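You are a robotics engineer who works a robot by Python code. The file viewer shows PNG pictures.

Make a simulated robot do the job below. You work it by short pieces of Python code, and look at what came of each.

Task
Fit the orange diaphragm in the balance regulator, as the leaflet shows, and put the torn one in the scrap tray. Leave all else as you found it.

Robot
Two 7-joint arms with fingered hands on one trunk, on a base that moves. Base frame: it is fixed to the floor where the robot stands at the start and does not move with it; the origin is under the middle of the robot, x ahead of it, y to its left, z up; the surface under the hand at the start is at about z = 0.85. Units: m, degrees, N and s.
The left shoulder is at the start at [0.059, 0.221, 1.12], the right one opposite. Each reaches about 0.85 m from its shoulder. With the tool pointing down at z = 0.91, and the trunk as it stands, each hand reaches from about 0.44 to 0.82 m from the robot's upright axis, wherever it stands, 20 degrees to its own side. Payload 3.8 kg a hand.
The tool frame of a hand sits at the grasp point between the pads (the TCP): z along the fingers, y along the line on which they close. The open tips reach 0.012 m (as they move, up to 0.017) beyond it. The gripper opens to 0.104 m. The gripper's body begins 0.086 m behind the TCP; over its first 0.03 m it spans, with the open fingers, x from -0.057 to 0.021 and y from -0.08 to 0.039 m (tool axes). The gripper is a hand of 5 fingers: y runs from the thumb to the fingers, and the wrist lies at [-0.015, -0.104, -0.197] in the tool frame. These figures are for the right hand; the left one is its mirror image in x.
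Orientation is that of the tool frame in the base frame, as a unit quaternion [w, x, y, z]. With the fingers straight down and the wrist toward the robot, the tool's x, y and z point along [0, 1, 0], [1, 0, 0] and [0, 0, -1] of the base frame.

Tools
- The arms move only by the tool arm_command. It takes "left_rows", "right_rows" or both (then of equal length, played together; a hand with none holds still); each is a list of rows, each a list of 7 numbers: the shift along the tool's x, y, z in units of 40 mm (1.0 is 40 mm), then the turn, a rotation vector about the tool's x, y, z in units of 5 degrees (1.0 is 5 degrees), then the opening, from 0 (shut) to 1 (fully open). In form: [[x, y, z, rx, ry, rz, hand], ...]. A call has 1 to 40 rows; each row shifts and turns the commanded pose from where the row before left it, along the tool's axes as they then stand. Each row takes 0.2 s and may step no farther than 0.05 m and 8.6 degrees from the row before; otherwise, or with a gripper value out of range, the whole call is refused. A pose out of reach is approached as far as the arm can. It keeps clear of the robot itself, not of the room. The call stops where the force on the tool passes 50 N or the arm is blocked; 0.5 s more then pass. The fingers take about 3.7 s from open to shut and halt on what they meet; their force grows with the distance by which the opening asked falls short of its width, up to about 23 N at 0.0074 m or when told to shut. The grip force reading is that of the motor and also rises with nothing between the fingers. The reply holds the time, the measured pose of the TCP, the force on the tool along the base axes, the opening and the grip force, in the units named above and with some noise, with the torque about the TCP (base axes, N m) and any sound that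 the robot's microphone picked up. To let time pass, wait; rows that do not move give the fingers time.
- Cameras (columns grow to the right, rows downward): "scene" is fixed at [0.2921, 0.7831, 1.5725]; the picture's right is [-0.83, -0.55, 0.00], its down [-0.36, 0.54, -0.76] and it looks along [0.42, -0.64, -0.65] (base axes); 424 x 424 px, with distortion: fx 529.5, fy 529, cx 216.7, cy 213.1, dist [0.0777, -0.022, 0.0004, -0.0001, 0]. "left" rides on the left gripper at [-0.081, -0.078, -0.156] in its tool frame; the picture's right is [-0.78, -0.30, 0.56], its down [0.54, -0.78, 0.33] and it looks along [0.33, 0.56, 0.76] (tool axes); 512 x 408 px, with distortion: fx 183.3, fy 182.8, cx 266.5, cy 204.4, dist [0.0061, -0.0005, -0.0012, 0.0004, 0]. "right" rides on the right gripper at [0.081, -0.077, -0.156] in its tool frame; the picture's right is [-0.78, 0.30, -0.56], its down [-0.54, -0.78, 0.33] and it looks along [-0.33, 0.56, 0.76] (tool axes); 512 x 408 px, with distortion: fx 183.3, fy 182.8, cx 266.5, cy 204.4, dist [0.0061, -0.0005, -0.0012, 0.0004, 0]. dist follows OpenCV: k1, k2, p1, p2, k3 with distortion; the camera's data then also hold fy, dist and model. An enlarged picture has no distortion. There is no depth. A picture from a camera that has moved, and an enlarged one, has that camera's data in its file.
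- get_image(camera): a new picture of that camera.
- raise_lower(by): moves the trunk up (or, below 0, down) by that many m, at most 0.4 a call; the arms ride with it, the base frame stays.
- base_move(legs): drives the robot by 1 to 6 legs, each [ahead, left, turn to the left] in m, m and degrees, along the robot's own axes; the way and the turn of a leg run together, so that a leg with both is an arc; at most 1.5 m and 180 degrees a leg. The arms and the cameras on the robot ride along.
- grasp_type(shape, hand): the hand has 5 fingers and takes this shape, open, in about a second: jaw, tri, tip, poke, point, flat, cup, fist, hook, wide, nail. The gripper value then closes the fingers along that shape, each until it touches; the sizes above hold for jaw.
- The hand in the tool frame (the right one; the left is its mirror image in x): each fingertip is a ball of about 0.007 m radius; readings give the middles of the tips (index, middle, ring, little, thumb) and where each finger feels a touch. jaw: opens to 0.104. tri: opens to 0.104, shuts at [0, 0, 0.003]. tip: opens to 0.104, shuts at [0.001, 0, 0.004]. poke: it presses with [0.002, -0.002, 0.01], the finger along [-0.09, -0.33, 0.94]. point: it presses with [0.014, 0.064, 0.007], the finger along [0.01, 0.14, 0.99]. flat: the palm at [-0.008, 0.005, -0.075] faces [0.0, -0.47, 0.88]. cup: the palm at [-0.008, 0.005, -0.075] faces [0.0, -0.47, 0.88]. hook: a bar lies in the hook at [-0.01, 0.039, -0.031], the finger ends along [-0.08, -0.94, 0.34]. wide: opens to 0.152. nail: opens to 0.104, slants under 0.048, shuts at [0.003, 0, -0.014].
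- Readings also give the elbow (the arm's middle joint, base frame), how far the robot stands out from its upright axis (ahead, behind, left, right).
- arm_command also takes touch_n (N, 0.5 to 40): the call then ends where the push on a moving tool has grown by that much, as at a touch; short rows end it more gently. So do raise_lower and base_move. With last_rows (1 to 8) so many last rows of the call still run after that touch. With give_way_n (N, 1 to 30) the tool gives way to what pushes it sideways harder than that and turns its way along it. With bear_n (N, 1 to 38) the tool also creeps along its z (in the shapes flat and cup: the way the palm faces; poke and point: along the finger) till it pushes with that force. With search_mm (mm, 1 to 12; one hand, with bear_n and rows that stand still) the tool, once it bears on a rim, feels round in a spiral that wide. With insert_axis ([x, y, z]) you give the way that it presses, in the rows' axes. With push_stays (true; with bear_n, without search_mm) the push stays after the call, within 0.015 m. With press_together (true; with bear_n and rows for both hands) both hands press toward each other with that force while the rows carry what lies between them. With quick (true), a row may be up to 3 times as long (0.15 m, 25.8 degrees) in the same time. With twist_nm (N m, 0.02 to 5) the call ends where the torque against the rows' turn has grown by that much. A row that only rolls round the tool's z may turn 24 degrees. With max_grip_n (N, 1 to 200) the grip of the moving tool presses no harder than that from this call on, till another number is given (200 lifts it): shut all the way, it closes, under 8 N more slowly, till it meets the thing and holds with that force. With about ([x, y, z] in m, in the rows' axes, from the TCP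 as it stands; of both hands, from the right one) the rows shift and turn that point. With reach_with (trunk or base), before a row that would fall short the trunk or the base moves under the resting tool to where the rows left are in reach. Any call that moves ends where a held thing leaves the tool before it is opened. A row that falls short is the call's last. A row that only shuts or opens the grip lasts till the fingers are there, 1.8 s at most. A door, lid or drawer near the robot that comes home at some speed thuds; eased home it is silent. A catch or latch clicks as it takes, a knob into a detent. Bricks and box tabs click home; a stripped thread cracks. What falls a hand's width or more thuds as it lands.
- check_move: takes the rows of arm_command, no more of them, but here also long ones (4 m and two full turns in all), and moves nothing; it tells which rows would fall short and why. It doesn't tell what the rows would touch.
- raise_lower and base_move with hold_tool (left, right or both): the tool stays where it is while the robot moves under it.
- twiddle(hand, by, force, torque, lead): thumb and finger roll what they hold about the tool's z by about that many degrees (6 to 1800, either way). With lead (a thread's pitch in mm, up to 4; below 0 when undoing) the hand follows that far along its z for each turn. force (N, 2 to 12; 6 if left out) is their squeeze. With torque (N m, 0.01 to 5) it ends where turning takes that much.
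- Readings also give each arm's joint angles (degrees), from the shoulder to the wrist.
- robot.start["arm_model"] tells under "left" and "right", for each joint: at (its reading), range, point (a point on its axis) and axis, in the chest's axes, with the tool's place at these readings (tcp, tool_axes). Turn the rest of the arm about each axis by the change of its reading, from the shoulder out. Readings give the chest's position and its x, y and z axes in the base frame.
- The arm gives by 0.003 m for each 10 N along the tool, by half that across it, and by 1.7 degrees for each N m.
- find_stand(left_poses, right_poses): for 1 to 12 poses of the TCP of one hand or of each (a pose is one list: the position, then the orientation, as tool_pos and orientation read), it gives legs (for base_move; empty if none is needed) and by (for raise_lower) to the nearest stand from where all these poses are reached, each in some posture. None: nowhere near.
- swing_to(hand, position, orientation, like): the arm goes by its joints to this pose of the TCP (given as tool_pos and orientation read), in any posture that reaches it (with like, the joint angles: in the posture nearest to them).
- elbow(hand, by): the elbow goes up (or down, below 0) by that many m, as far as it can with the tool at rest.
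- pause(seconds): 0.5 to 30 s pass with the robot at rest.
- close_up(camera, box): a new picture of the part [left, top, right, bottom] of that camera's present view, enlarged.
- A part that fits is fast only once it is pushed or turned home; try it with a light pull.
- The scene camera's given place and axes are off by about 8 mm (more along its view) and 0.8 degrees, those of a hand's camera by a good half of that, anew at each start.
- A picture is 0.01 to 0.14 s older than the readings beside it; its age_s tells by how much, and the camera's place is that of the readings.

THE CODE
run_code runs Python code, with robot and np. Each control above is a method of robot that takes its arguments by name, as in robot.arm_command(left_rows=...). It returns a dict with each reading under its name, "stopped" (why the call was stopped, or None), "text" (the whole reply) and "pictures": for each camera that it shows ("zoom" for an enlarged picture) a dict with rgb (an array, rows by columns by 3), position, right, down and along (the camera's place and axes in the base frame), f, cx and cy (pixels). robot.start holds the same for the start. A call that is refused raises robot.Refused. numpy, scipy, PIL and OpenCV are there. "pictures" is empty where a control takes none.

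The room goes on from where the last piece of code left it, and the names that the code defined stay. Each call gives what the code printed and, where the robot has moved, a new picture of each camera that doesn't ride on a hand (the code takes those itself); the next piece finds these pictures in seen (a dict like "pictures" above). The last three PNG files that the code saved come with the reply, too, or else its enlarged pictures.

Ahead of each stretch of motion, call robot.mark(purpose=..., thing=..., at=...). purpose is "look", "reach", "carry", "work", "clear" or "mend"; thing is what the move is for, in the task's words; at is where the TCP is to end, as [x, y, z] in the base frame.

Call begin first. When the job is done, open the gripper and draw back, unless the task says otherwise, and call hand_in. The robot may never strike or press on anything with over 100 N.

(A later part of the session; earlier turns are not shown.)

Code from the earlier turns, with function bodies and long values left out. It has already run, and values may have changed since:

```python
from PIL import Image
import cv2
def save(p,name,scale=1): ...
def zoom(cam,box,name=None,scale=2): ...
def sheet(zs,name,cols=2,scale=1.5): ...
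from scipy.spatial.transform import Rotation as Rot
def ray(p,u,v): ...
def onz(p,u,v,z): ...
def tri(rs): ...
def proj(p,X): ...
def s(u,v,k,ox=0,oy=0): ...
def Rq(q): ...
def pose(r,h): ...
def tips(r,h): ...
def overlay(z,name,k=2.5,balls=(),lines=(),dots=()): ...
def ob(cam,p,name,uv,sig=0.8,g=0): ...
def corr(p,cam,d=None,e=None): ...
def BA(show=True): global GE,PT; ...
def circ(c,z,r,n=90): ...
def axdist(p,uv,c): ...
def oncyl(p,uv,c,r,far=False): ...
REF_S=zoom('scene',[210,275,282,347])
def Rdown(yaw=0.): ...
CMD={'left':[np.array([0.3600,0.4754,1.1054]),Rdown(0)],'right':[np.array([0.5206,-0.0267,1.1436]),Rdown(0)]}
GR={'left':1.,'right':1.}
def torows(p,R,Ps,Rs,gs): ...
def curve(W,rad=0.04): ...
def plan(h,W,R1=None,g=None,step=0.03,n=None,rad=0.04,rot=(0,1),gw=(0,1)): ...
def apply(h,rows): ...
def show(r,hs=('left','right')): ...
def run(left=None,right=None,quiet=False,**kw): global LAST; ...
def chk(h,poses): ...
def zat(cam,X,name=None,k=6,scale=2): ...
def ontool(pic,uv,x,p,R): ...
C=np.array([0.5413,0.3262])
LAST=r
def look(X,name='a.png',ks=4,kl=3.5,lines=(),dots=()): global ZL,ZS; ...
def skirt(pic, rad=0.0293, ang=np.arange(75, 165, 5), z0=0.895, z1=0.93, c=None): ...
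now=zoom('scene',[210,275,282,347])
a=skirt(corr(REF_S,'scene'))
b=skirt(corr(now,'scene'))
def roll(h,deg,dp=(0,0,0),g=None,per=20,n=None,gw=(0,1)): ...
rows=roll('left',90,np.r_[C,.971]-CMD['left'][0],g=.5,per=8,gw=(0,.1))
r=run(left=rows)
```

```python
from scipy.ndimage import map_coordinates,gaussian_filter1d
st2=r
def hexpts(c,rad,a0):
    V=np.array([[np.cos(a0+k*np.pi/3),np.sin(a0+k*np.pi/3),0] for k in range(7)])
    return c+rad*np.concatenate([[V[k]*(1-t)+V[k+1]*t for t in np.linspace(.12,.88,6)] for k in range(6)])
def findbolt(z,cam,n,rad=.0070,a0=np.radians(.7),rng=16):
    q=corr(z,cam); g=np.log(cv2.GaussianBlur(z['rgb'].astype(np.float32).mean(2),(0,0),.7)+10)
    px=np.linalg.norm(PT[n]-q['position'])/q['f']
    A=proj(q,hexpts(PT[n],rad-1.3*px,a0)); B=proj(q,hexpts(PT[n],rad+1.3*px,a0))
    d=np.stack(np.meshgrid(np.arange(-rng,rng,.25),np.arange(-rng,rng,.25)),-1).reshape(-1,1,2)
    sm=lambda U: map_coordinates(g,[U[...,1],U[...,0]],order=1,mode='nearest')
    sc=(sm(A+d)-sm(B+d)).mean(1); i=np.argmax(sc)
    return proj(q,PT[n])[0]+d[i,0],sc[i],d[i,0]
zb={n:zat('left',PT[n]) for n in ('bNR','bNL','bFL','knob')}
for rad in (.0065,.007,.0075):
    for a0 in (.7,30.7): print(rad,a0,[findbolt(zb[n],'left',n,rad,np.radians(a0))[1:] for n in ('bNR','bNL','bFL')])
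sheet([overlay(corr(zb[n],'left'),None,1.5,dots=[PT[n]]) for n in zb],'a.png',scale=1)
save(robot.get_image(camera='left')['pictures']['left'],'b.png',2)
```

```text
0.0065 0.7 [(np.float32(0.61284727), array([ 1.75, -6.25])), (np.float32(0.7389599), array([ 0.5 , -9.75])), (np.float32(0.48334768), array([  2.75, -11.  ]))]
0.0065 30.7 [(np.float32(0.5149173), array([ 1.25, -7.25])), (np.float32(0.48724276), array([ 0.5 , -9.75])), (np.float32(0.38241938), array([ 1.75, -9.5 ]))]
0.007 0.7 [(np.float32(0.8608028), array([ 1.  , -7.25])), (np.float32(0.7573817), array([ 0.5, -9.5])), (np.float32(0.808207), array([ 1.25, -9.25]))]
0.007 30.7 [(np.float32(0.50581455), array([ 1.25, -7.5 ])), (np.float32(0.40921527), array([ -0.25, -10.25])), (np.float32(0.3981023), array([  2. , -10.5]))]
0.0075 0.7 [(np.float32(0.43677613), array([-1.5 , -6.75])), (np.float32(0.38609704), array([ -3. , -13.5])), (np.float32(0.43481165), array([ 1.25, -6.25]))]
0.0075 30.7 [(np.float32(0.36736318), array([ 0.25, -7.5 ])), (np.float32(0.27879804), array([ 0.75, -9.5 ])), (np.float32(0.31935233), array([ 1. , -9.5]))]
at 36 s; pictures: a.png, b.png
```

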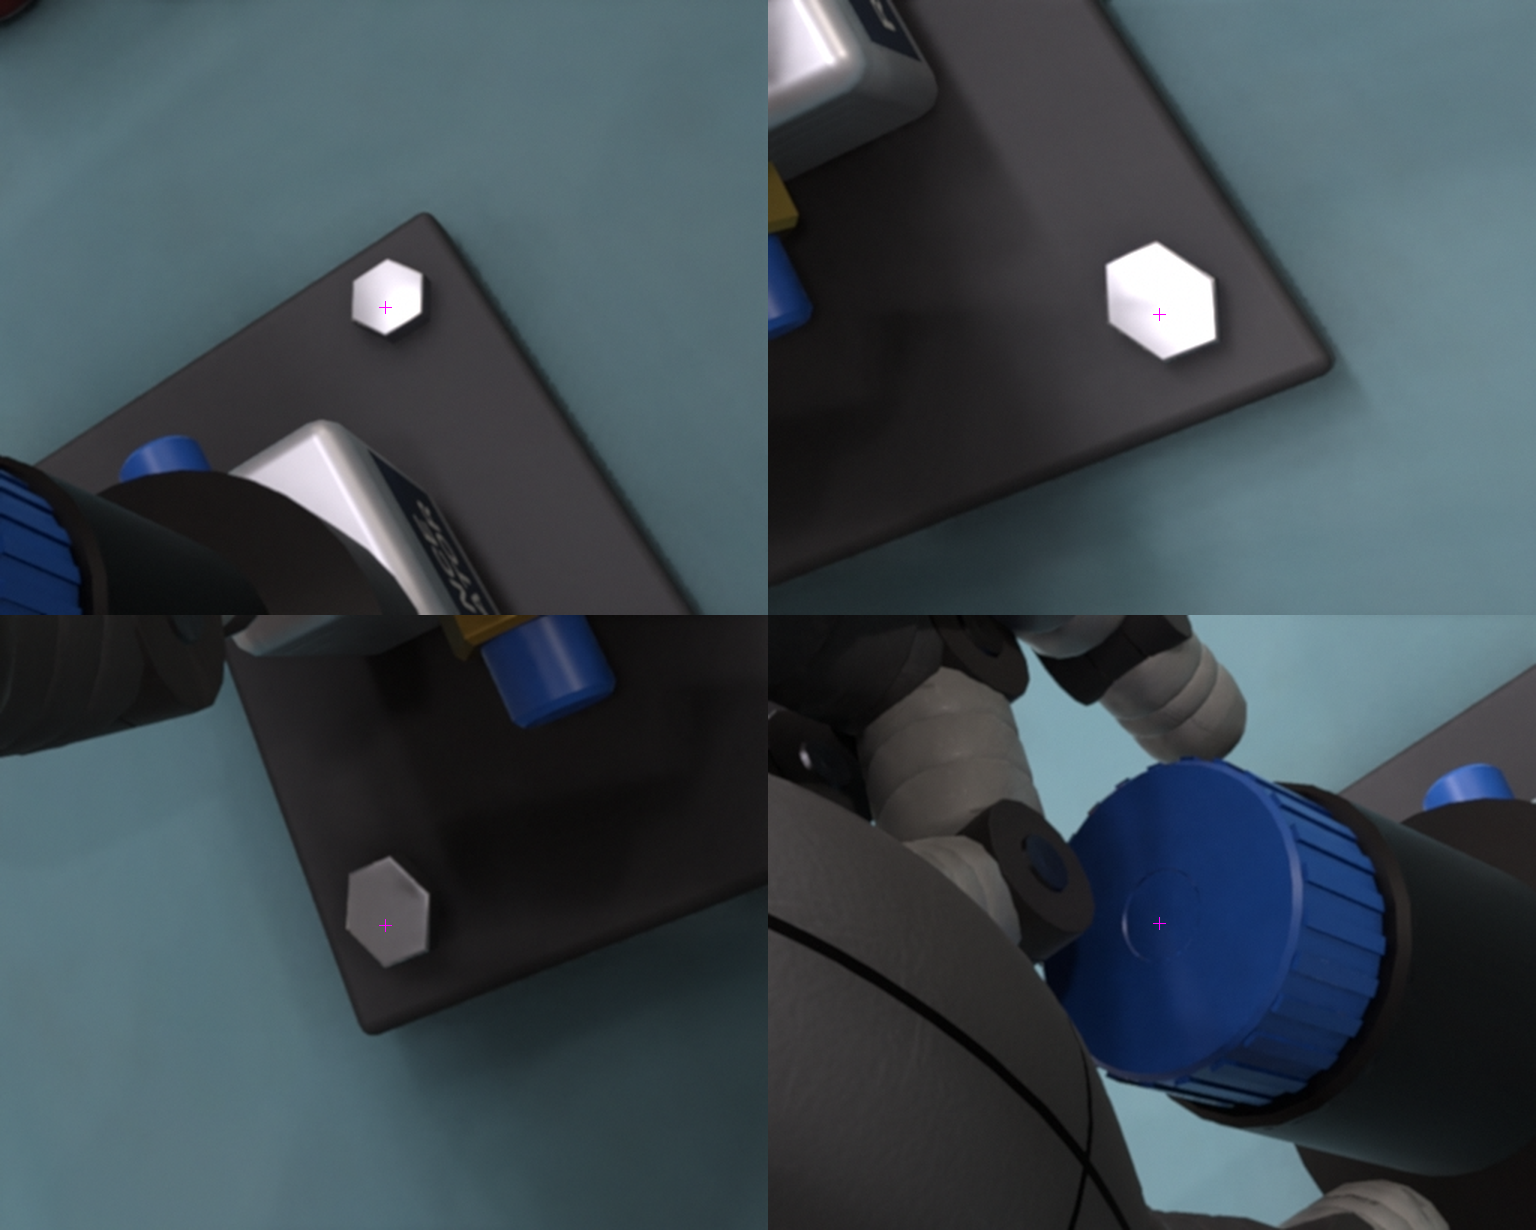

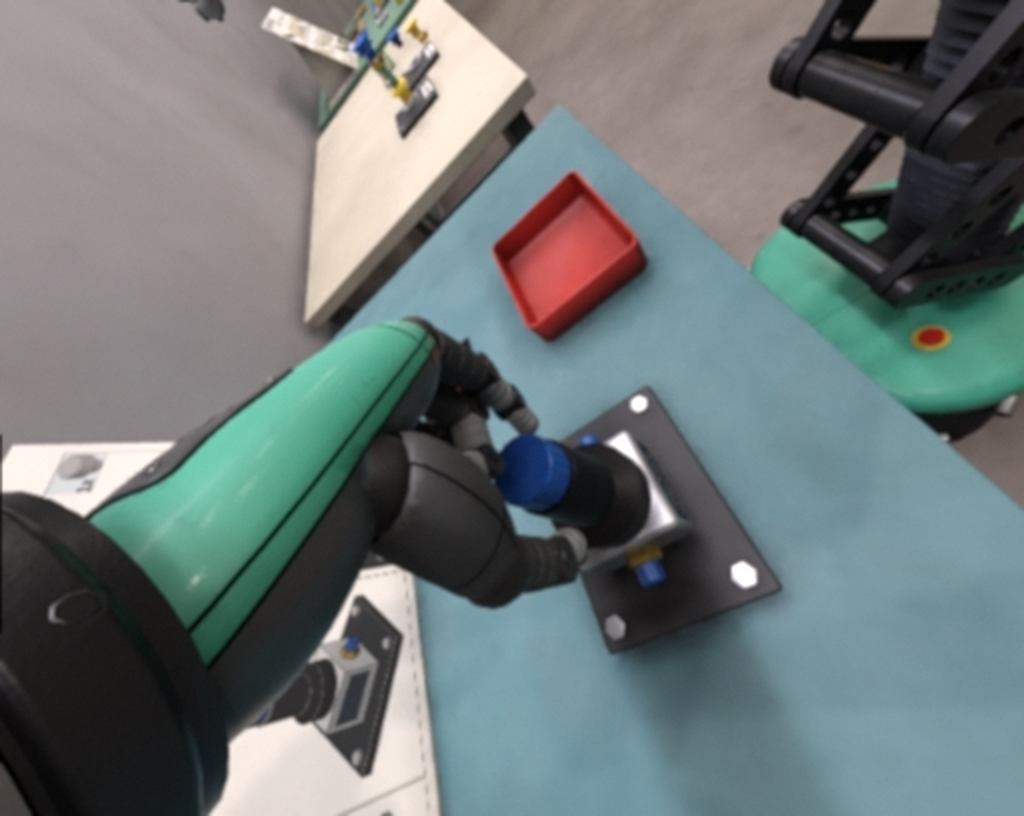

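```python
for n in ('bNR','bNL','bFL'): ob('left',zb[n],n,findbolt(zb[n],'left',n,.0068)[0],.6,2)
ob('left',zb['knob'],'knob',s(1162,917,1.5,768,615),1,2)
BA()
```

```text
res left 0 knob [-2.5254  0.085 ]
  res left 0 [0.4169 0.5183 1.1244] [7.01   4.6775]
  res left 0 [0.3005 0.4755 1.1034] [-9.3518 -7.271 ]
cost 40.677453381088164 131
scene [ 0.0005 -0.0009  0.0156 -0.0044 -0.0002 -0.0065] [0.0012 0.0011 0.001  0.0013 0.0015 0.0012]
left [-0.0036  0.0034  0.017   0.     -0.0013 -0.0063] [0.0004 0.0004 0.0005 0.0013 0.0014 0.0011]
right [0.001  0.0026 0.0039 0.0067 0.0003 0.004 ] [0.0007 0.0007 0.0008 0.0021 0.0021 0.0013]
bFL [0.5817 0.3888 0.8659] [0.0004 0.0003 0.0007]
bFR [0.5834 0.2647 0.8659] [0.0004 0.0003 0.0007]
bNL [0.4975 0.3875 0.8659] [0.0003 0.0003 0.0007]
bNR [0.4992 0.2633 0.866 ] [0.0003 0.0003 0.0007]
boss [0.6767 0.1174 0.8761] [0.0006 0.0005 0.0009]
knob [0.5405 0.3261 0.9907] [0.0003 0.0003 0.0005]
lBL [0.7704 0.5327 0.8619] [0.0008 0.0006 0.0009]
lBR [0.7759 0.1305 0.8619] [0.0008 0.0006 0.0009]
lTR [0.9074 0.1321 1.0894] [0.0009 0.0006 0.0007]
m1 [0.7239 0.0591 0.8542] [0.0007 0.0006 0.0008]
m2 [0.6351 0.0577 0.8542] [0.0006 0.0005 0.0008]
m3 [0.6335 0.1568 0.8541] [0.0005 0.0004 0.0008]
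m4 [0.7224 0.1586 0.8541] [0.0007 0.0005 0.0008]
tFR [ 1.025  -0.1944  0.8511] [0.0018 0.0016 0.0013]
('left', 0) [ 0.0004  0.0003  0.0003 -0.0003 -0.0016  0.0003]
('left', 1) [-0.0003 -0.0003 -0.0002 -0.0001  0.001  -0.0005]
('left', 2) [ 0.      0.0001 -0.0001  0.0006 -0.0004  0.0002]
('right', 0) [-0.     -0.     -0.      0.0001 -0.0001  0.    ]
at 36 s; pictures: none, as the robot has not moved
```

```python
C=np.array([0.5405,0.3261]); D=PT['boss'][:2].copy()
def sync(h='left'): CMD[h][0]=np.array(LAST[h+'_tool_pos'])
def hold(g,n=1): return [[0,0,0,0,0,0,float(g)]]*n
sync()
rows=plan('left',[[*C,.971]],g=.40,n=2)+hold(0,1)
r=run(left=rows,max_grip_n=200)
r=run(left=roll('left',-22,(0,0,.0001),per=4),twist_nm=1.5)
def rise():
    now=zoom('scene',[210,275,282,347]); a=skirt(corr(REF_S,'scene')); b=skirt(corr(now,'scene')); print('rise mm',np.round((b-a)*1000,2)); return now
now=rise(); sheet([REF_S,now],'b.png',scale=2)
z=zat('left',PT['knob'],'a.png',k=4)
```

```text
stopped: None
time: 38.3
left_tool_pos: [0.5404, 0.3264, 0.9716]
left_orientation: [0.0, 1.0, -0.002, 0.004]
left_contact_force: [0.5, 0.0, 0.0]
left_torque: [-0.04, 0.03, -0.02]
left_grip_width: 0.0297
left_grasp_force: 10.5
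left_shape: tip
left_fingertips: [[-0.0002, 0.022, 0.0036], [0.0085, -0.0035, -0.0538], [0.0253, -0.0069, -0.062], [0.0359, -0.0085, -0.0677], [0.0002, -0.0236, 0.0033]]
left_touch: [[-0.0002, 0.0187, 0.0042], -, -, -, [-0.0014, -0.0177, 0.0028]]
left_joint angles: [-52.0, 123.6, 54.2, 70.5, 145.3, -80.4, -87.1]
left joints allow a turn about the tool's z of: [60.0, -220.0]
chest position: [0.02, 0.0, 1.1282]
cmd [array([0.5405, 0.3261, 0.971 ])]
stopped: None
time: 40.5
left_tool_pos: [0.54, 0.3262, 0.9713]
left_orientation: [0.001, 0.983, 0.185, 0.004]
left_contact_force: [-0.3, -0.8, 0.1]
left_torque: [-0.04, 0.03, -0.3]
left_grip_width: 0.0276
left_grasp_force: 22.9
left_shape: tip
left_fingertips: [[-0.0018, 0.0226, 0.0043], [0.009, -0.0025, -0.059], [0.0253, -0.0038, -0.0646], [0.0372, -0.0062, -0.0698], [0.0054, -0.0211, 0.0017]]
left_touch: [[-0.001, 0.0181, 0.0037], -, -, -, [0.0039, -0.0172, 0.0018]]
left_joint angles: [-44.6, 115.8, 49.8, 83.0, 138.7, -65.5, -65.1]
left joints allow a turn about the tool's z of: [80.0, -200.0]
chest position: [0.02, 0.0001, 1.1282]
cmd [array([0.5405, 0.3261, 0.9711])]
rise mm [-0.2  -0.15 -0.15 -0.05 -0.05 -0.1  -0.1  -0.05 -0.05 -0.05 -0.1  -0.05 -0.1   0.   -0.1  -0.1  -0.2   0.  ]
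at 41 s; pictures: scene, b.png, a.png
```

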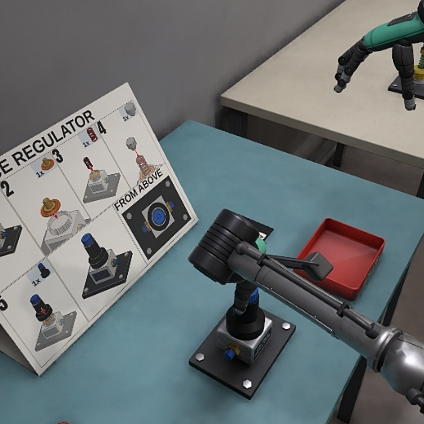

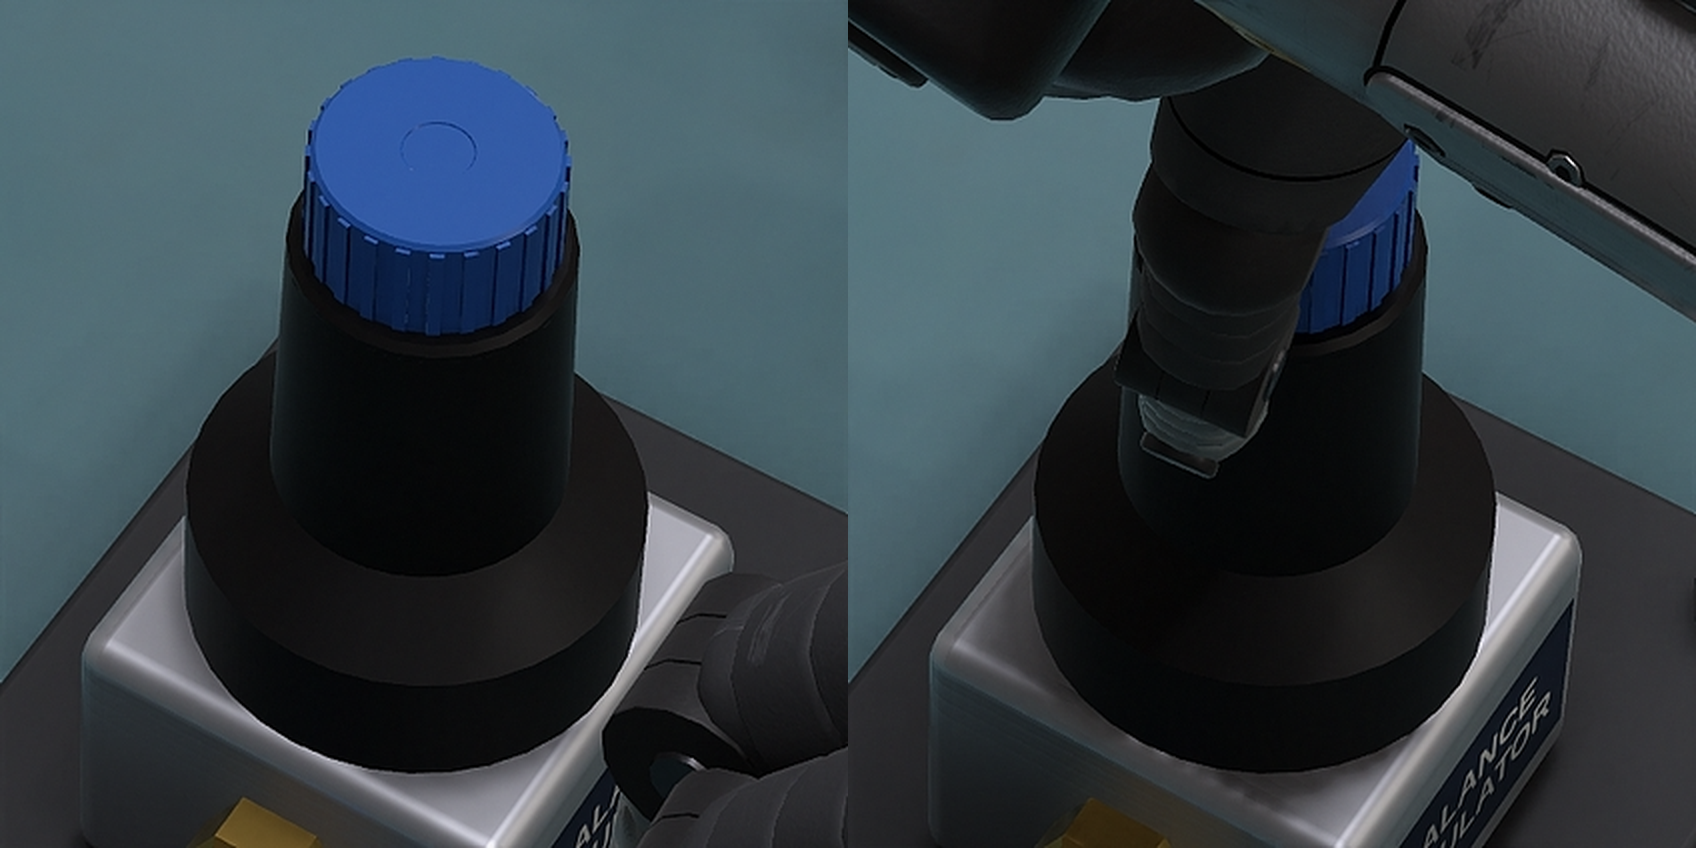

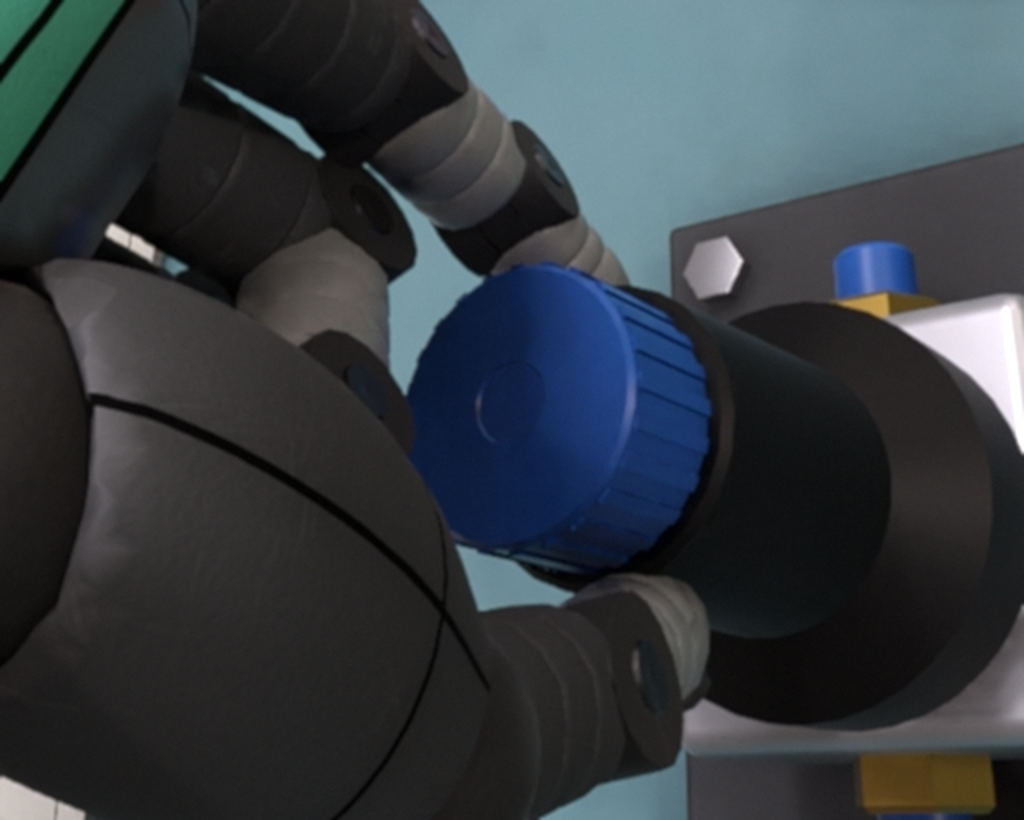

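```python
def unwrap(pic,rad,zs,angs,c=None):
    c=C if c is None else c
    A,Z=np.meshgrid(np.radians(angs),zs); Rr=np.broadcast_to(np.reshape(rad,(-1,1)),A.shape)
    X=np.stack([c[0]+Rr*np.cos(A),c[1]+Rr*np.sin(A),Z],-1).reshape(-1,3); uv=proj(pic,X).astype(np.float32).reshape(*A.shape,2)
    return cv2.remap(pic['rgb'],uv[...,0],uv[...,1],cv2.INTER_CUBIC)
zk=zat('left',PT['knob'])
an=np.arange(60,200,.1); zs=np.arange(.993,.972,-.0001)
U=[unwrap(corr(p_,c_),.016,zs,an) for p_,c_ in ((REF_S,'scene'),(now,'scene'),(zb['knob'],'left'),(zk,'left'))]
Image.fromarray(np.clip(np.vstack(U)*1.8,0,255).astype(np.uint8)).save('a.png')
def gam(z,g=.45): return {'rgb':(255*(z['rgb']/255.)**g).astype(np.uint8)}
sheet([gam(REF_S),gam(now)],'b.png',scale=2)
```

```text
at 41 s; pictures: a.png, b.png
```

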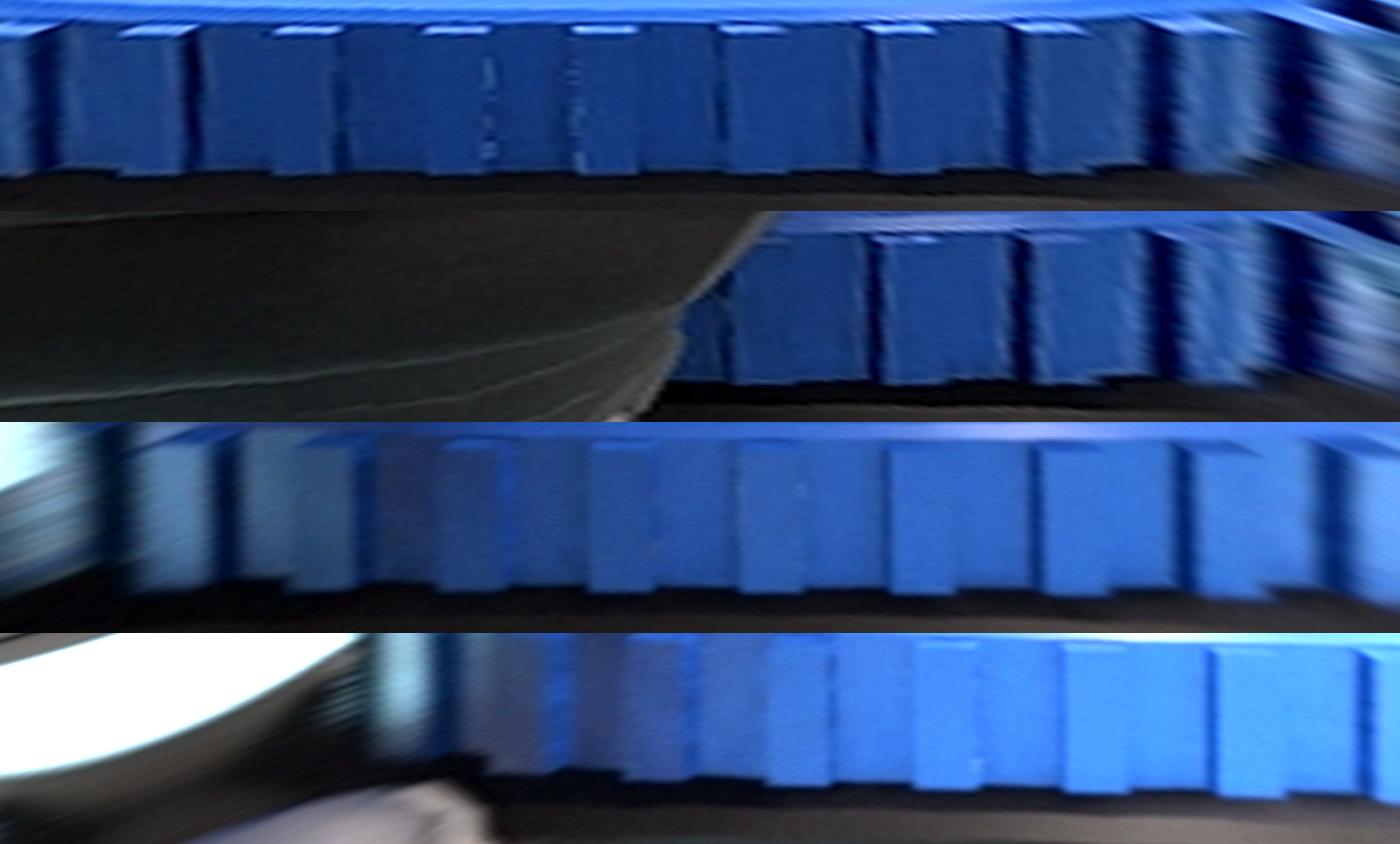

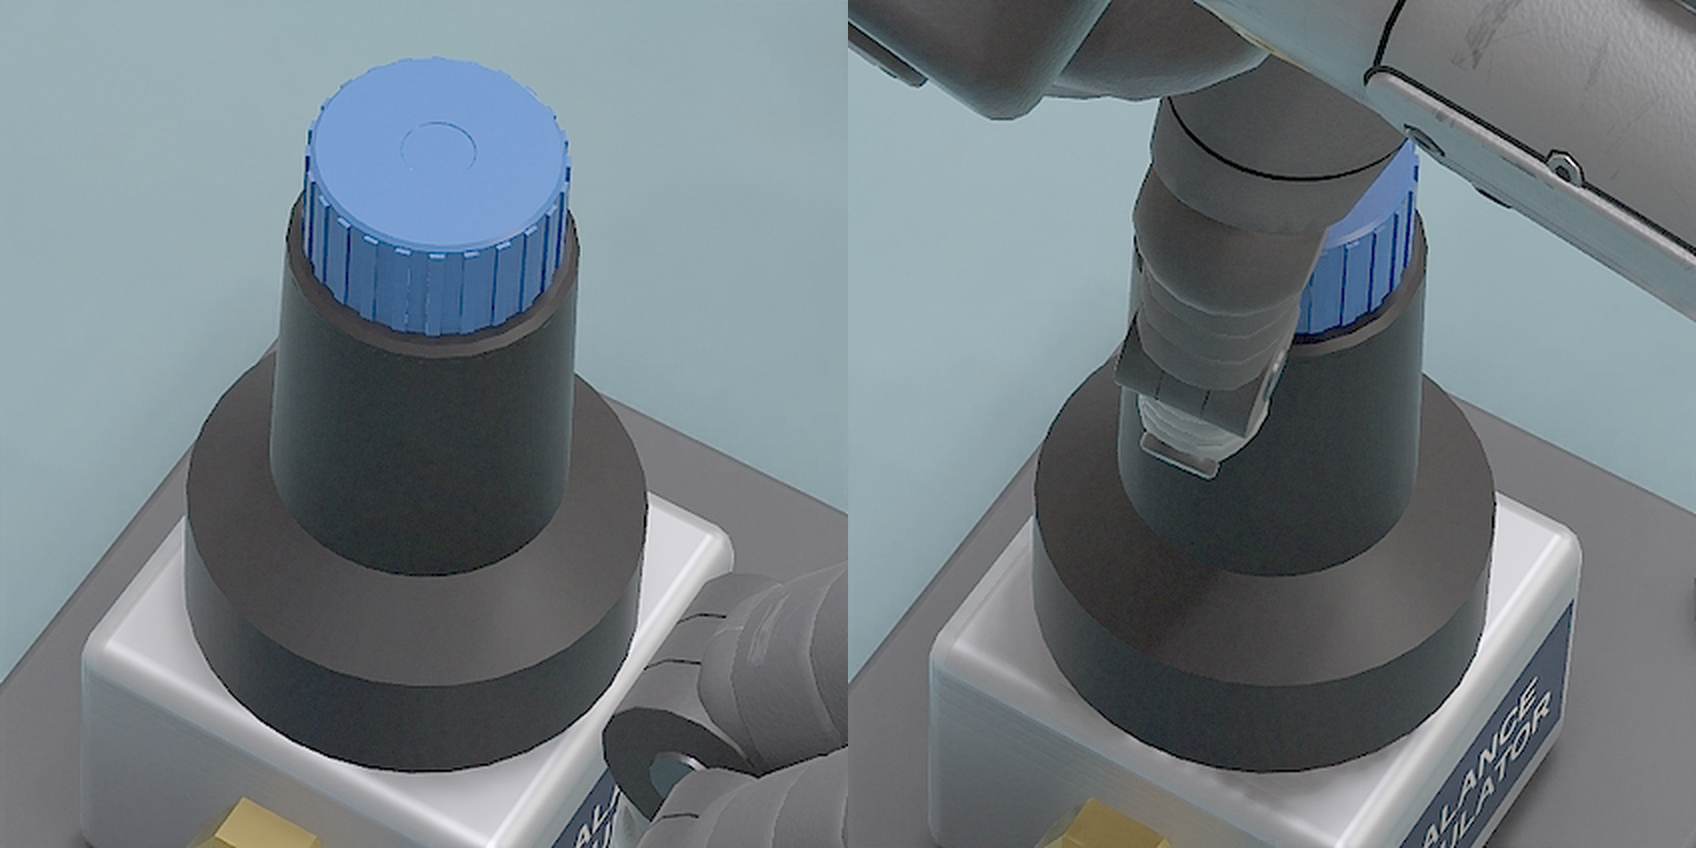

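```python
r=run(left=roll('left',-37,(0,0,.0002),per=5),twist_nm=1.0)
now2=rise()
U=[unwrap(corr(p_,'scene'),.016,zs,an) for p_ in (REF_S,now,now2)]
Image.fromarray(np.clip(np.vstack(U)*1.8,0,255).astype(np.uint8)).save('a.png')
look([*C,.96],'b.png',ks=4,kl=4)
```

```text
stopped: None
time: 43.0
left_tool_pos: [0.5432, 0.3294, 0.9706]
left_orientation: [0.002, 0.871, 0.492, 0.005]
left_contact_force: [-1.2, 5.8, 1.5]
left_torque: [0.03, 0.01, -0.04]
left_grip_width: 0.0263
left_grasp_force: 23.0
left_shape: tip
left_fingertips: [[0.0008, 0.0222, 0.0041], [0.009, -0.0025, -0.059], [0.0253, -0.0038, -0.0646], [0.0372, -0.0062, -0.0698], [-0.0014, -0.0234, 0.0032]]
left_touch: [[-0.0003, 0.0174, 0.004], -, -, -, [-0.0016, -0.0181, 0.0027]]
left_joint angles: [-28.2, 108.4, 36.9, 101.7, 110.4, -47.7, -12.0]
left joints allow a turn about the tool's z of: [120.0, -170.0]
chest position: [0.0204, 0.0011, 1.127]
cmd [array([0.5405, 0.3261, 0.9713])]
rise mm [0.15 0.35 0.25 0.45 0.15 0.35 0.25 0.35 0.25 0.35 0.1  0.3  0.1  0.35 0.   0.3  0.15 0.15]
at 43 s; pictures: scene, a.png, b.png
```

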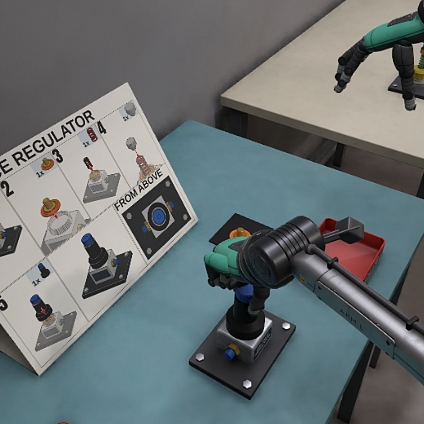

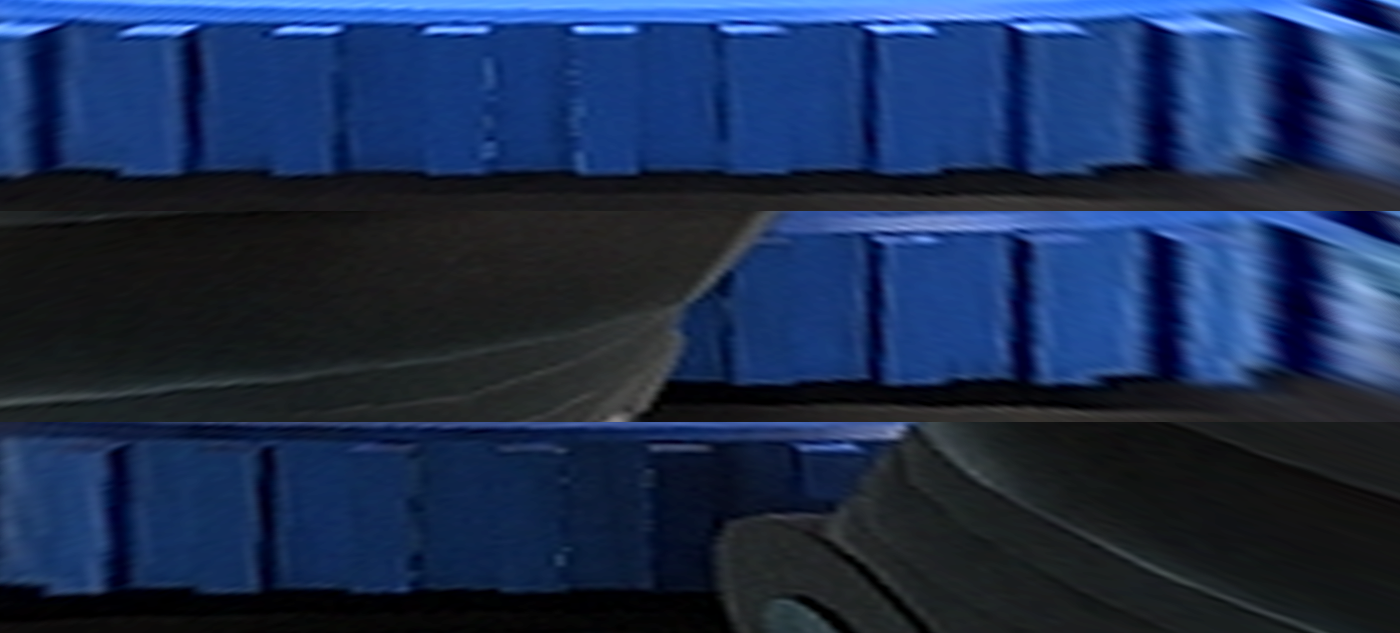

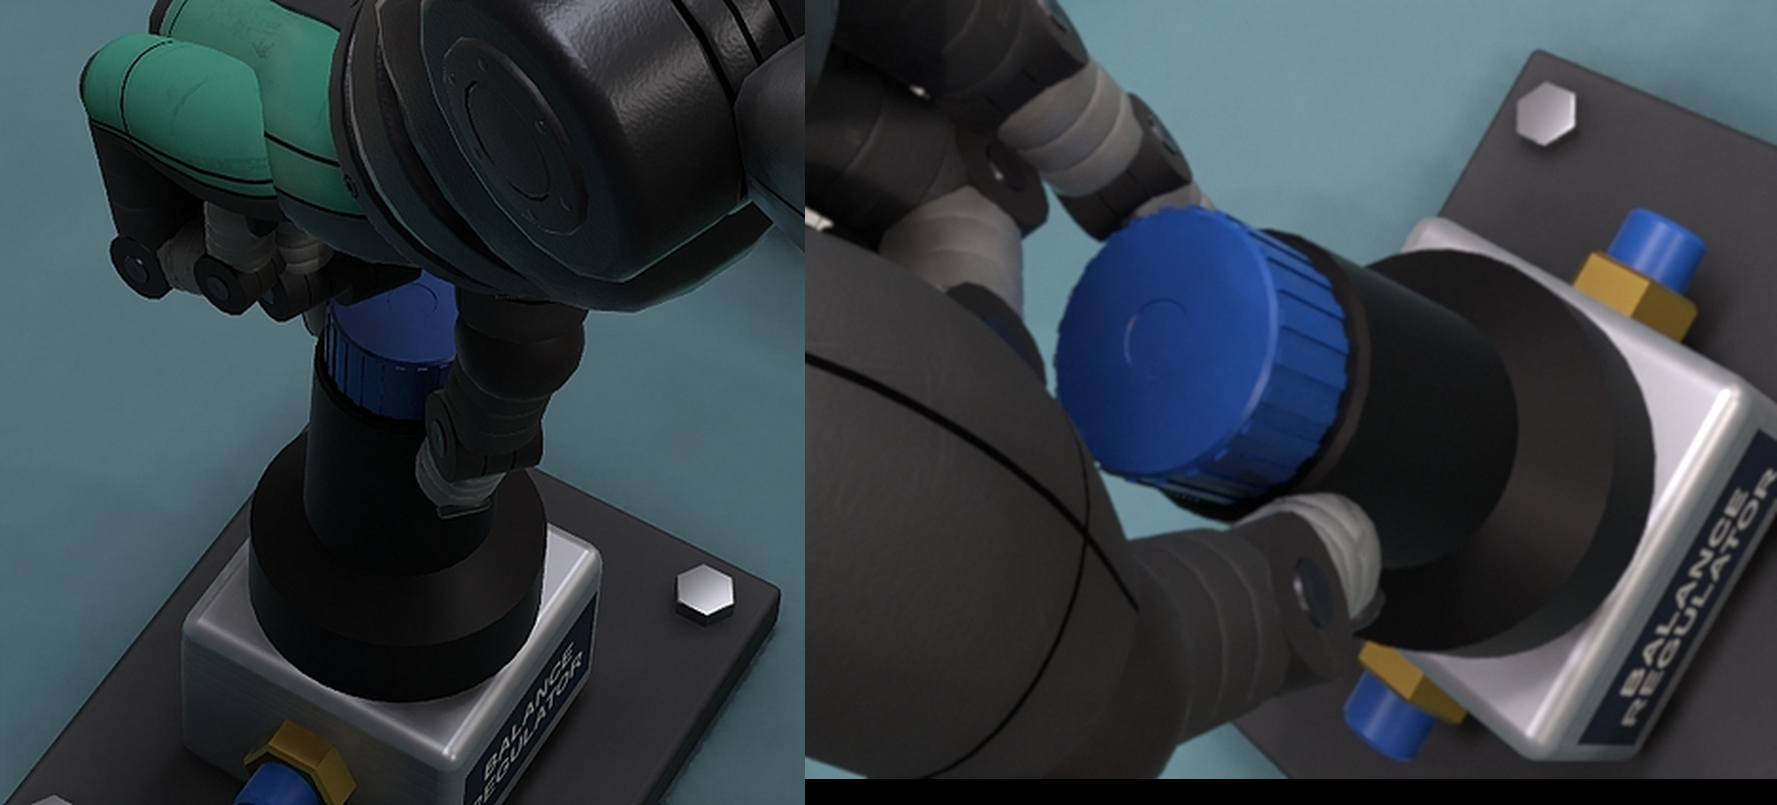

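```python
print(r['text'])
z=zat('left',PT['bFR']); print(findbolt(z,'left','bFR',.0068))
z=zat('left',PT['bNR']); print(findbolt(z,'left','bNR',.0068))
z=zat('scene',PT['bNR']); print(findbolt(z,'scene','bNR',.0068))
z=zat('scene',PT['bFL']); print(findbolt(z,'scene','bFL',.0068))
p,R=pose(r,'left'); print(R.T@(np.r_[C,.967]-p))
```

```text
time: 43.0
left_tool_pos: [0.5432, 0.3294, 0.9706]
left_orientation: [0.002, 0.871, 0.492, 0.005]
left_contact_force: [-1.2, 5.8, 1.5]
left_torque: [0.03, 0.01, -0.04]
left_grip_width: 0.0263
left_grasp_force: 23.0
left_shape: tip
left_fingertips: [[0.0008, 0.0222, 0.0041], [0.009, -0.0025, -0.059], [0.0253, -0.0038, -0.0646], [0.0372, -0.0062, -0.0698], [-0.0014, -0.0234, 0.0032]]
left_touch: [[-0.0003, 0.0174, 0.004], -, -, -, [-0.0016, -0.0181, 0.0027]]
left_joint angles: [-28.2, 108.4, 36.9, 101.7, 110.4, -47.7, -12.0]
left_elbow: [0.1433, 0.4959, 1.1928]
right_tool_pos: [0.5204, -0.0247, 1.1432]
right_orientation: [0.0, 0.708, 0.707, -0.001]
right_contact_force: [-0.2, -0.5, -0.2]
right_torque: [-0.01, 0.01, 0.0]
right_grip_width: 0.1038
right_grasp_force: 0.2
right_shape: jaw
right_fingertips: [[0.0058, 0.0577, 0.0023], [-0.0108, 0.0591, 0.0038], [-0.0286, 0.0586, 0.0001], [-0.0427, 0.0563, -0.0186], [0.0002, -0.0587, 0.0023]]
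right_joint angles: [106.9, 22.9, -61.1, 97.1, -116.4, 107.7, -117.1]
right_elbow: [0.3327, -0.3121, 1.1714]
left joints allow a turn about the tool's z of: [120.0, -170.0]
trunk travel left (down, up): [-0.201, 0.255]
robot x, y, heading: [-0.001, -0.0018, -0.1]
stands out: [0.596, 0.316, 0.565, 0.384]
chest position: [0.0204, 0.0011, 1.127]
chest axes: [[0.9854, 0.0, -0.1701], [-0.0001, 1.0, -0.0009], [0.1701, 0.0009, 0.9854]]
(array([259.0782, 210.049 ]), np.float32(0.56602675), array([ 1.25, -0.25]))
(array([262.0218, 209.6868]), np.float32(0.9157754), array([ 1.5, -0.5]))
(array([214.7949, 213.1   ]), np.float32(0.98609), array([-0.5 , -0.75]))
(array([212.7208, 213.4805]), np.float32(0.8481255), array([ 0.  , -0.25]))
[-0.0042 -0.0006  0.0036]
at 43 s; pictures: 118_zoom.png, 120_zoom.png, 122_zoom.png
```

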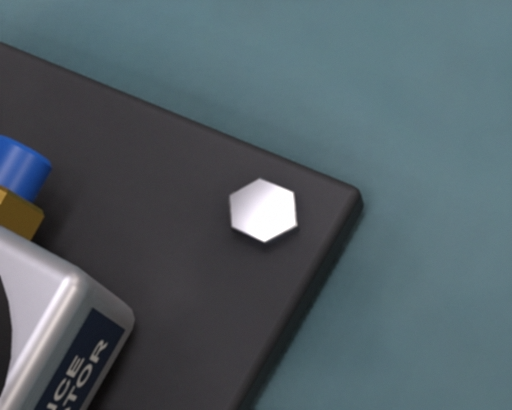

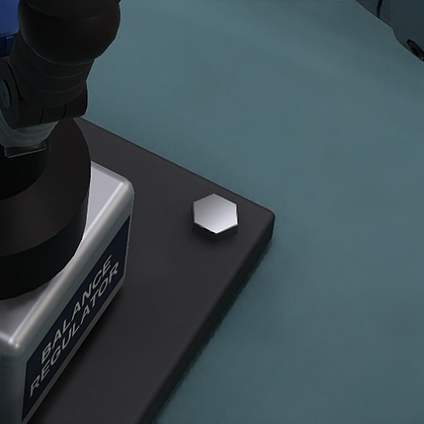

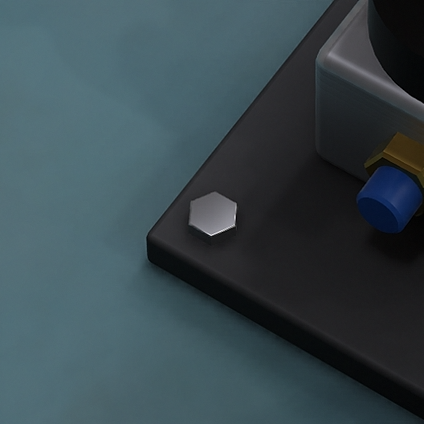

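```python
r=run(left=roll('left',-116,(0,0,.0008),per=14),max_grip_n=10)
now2=rise()
look([*C,.95],'b.png',ks=4,kl=3.5)
```

```text
stopped: None
time: 45.6
left_tool_pos: [0.5394, 0.3269, 0.9727]
left_orientation: [0.005, 0.046, 0.999, -0.001]
left_contact_force: [-4.5, 0.3, -0.7]
left_torque: [0.03, 0.02, -0.06]
left_grip_width: 0.0299
left_grasp_force: 10.3
left_shape: tip
left_fingertips: [[0.0008, 0.0222, 0.0041], [0.009, -0.0025, -0.059], [0.0253, -0.0038, -0.0646], [0.0372, -0.0062, -0.0698], [0.0013, -0.0247, 0.0029]]
left_touch: [[0.0003, 0.0169, 0.0034], -, -, -, [0.0014, -0.02, 0.0028]]
left_joint angles: [-39.3, 138.3, 43.4, 96.8, 88.0, -93.4, 127.1]
left joints allow a turn about the tool's z of: [230.0, -50.0]
chest position: [0.0196, -0.0002, 1.1273]
cmd [array([0.5405, 0.3261, 0.9721])]
rise mm [0.75 0.95 0.8  0.9  0.8  0.85 0.8  1.   0.8  0.85 0.8  0.9  0.6  0.95 0.8  0.95 0.55 0.8 ]
at 46 s; pictures: scene, b.png
```

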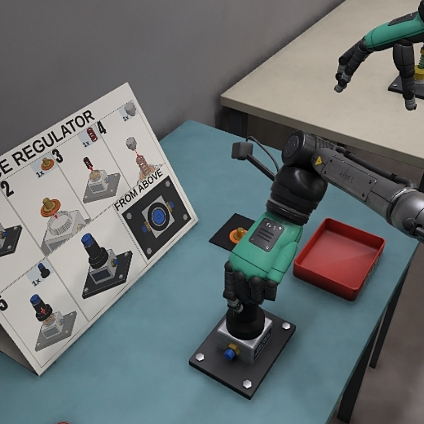

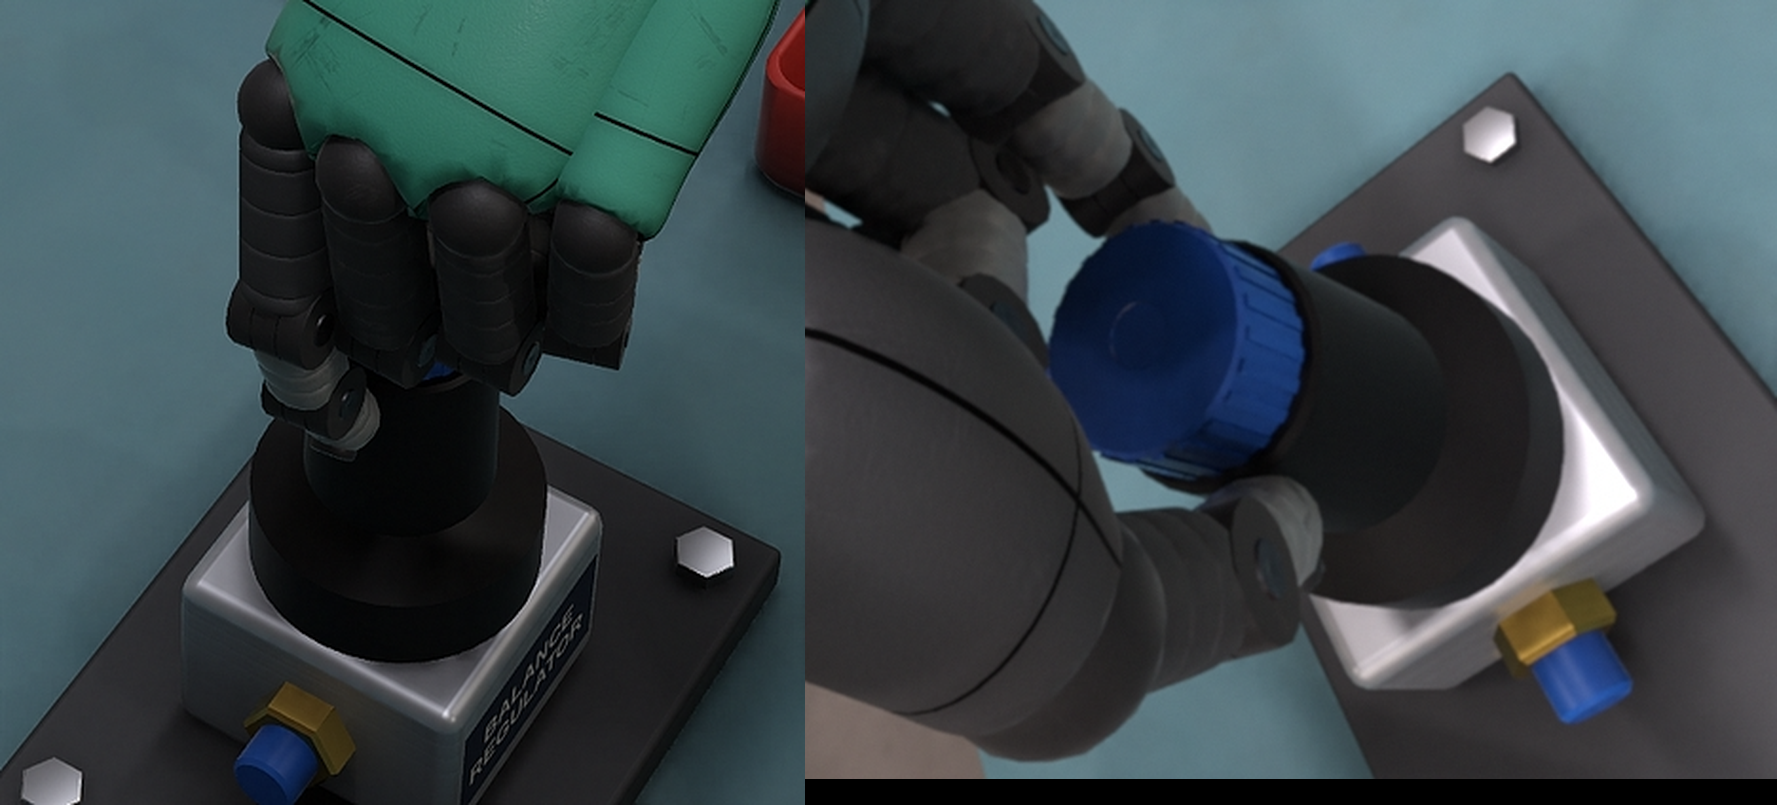

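```python
def brief(r,h='left'): print('t',r['time'],r['stopped'],'pos',r[h+'_tool_pos'],'F',r.get(h+'_mean force',r[h+'_contact_force']),'T',r[h+'_torque'],'w',r[h+'_grip_width'],'gf',r[h+'_grasp_force'],{k:v for k,v in r.items() if 'sound' in k or 'hear' in k})
def undo(zg,deg=175):
    r=run(left=hold(.47)+roll('left',deg,(0,0,zg-CMD['left'][0][2]),per=20),quiet=True); brief(r)
    if r['stopped']: return r
    sync()
    r=run(left=plan('left',[[*C,zg]],g=.38,n=2)+hold(0,1),max_grip_n=10,quiet=True); brief(r)
    r=run(left=roll('left',-deg,(0,0,.002*deg/360+.0013),per=16)+hold(0,2),quiet=True); brief(r); print(r['left_touch'])
    rise(); return r
r=undo(.972)
look([*C,.95],'b.png',ks=4,kl=3.5)
```

```text
t 49.7 None pos [0.5431, 0.3271, 0.9714] F [0.8, -3.3, 0.0] T [-0.01, -0.01, 0.05] w 0.0309 gf 10.3 {}
t 51.0 None pos [0.5395, 0.326, 0.9726] F [2.4, 0.3, -1.0] T [-0.01, 0.0, 0.04] w 0.029 gf 10.3 {}
t 54.3 None pos [0.538, 0.3259, 0.9738] F [0.24, 0.41, -0.95] T [-0.02, 0.01, 0.0] w 0.03 gf 10.2 {}
[[0.0004, 0.0187, 0.0045], None, None, None, [-0.0018, -0.0174, 0.0029]]
rise mm [1.   1.3  1.1  1.3  1.05 1.25 1.15 1.25 1.05 1.2  0.95 1.2  0.9  1.25 1.   1.45 0.85 1.2 ]
at 54 s; pictures: scene, b.png
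```

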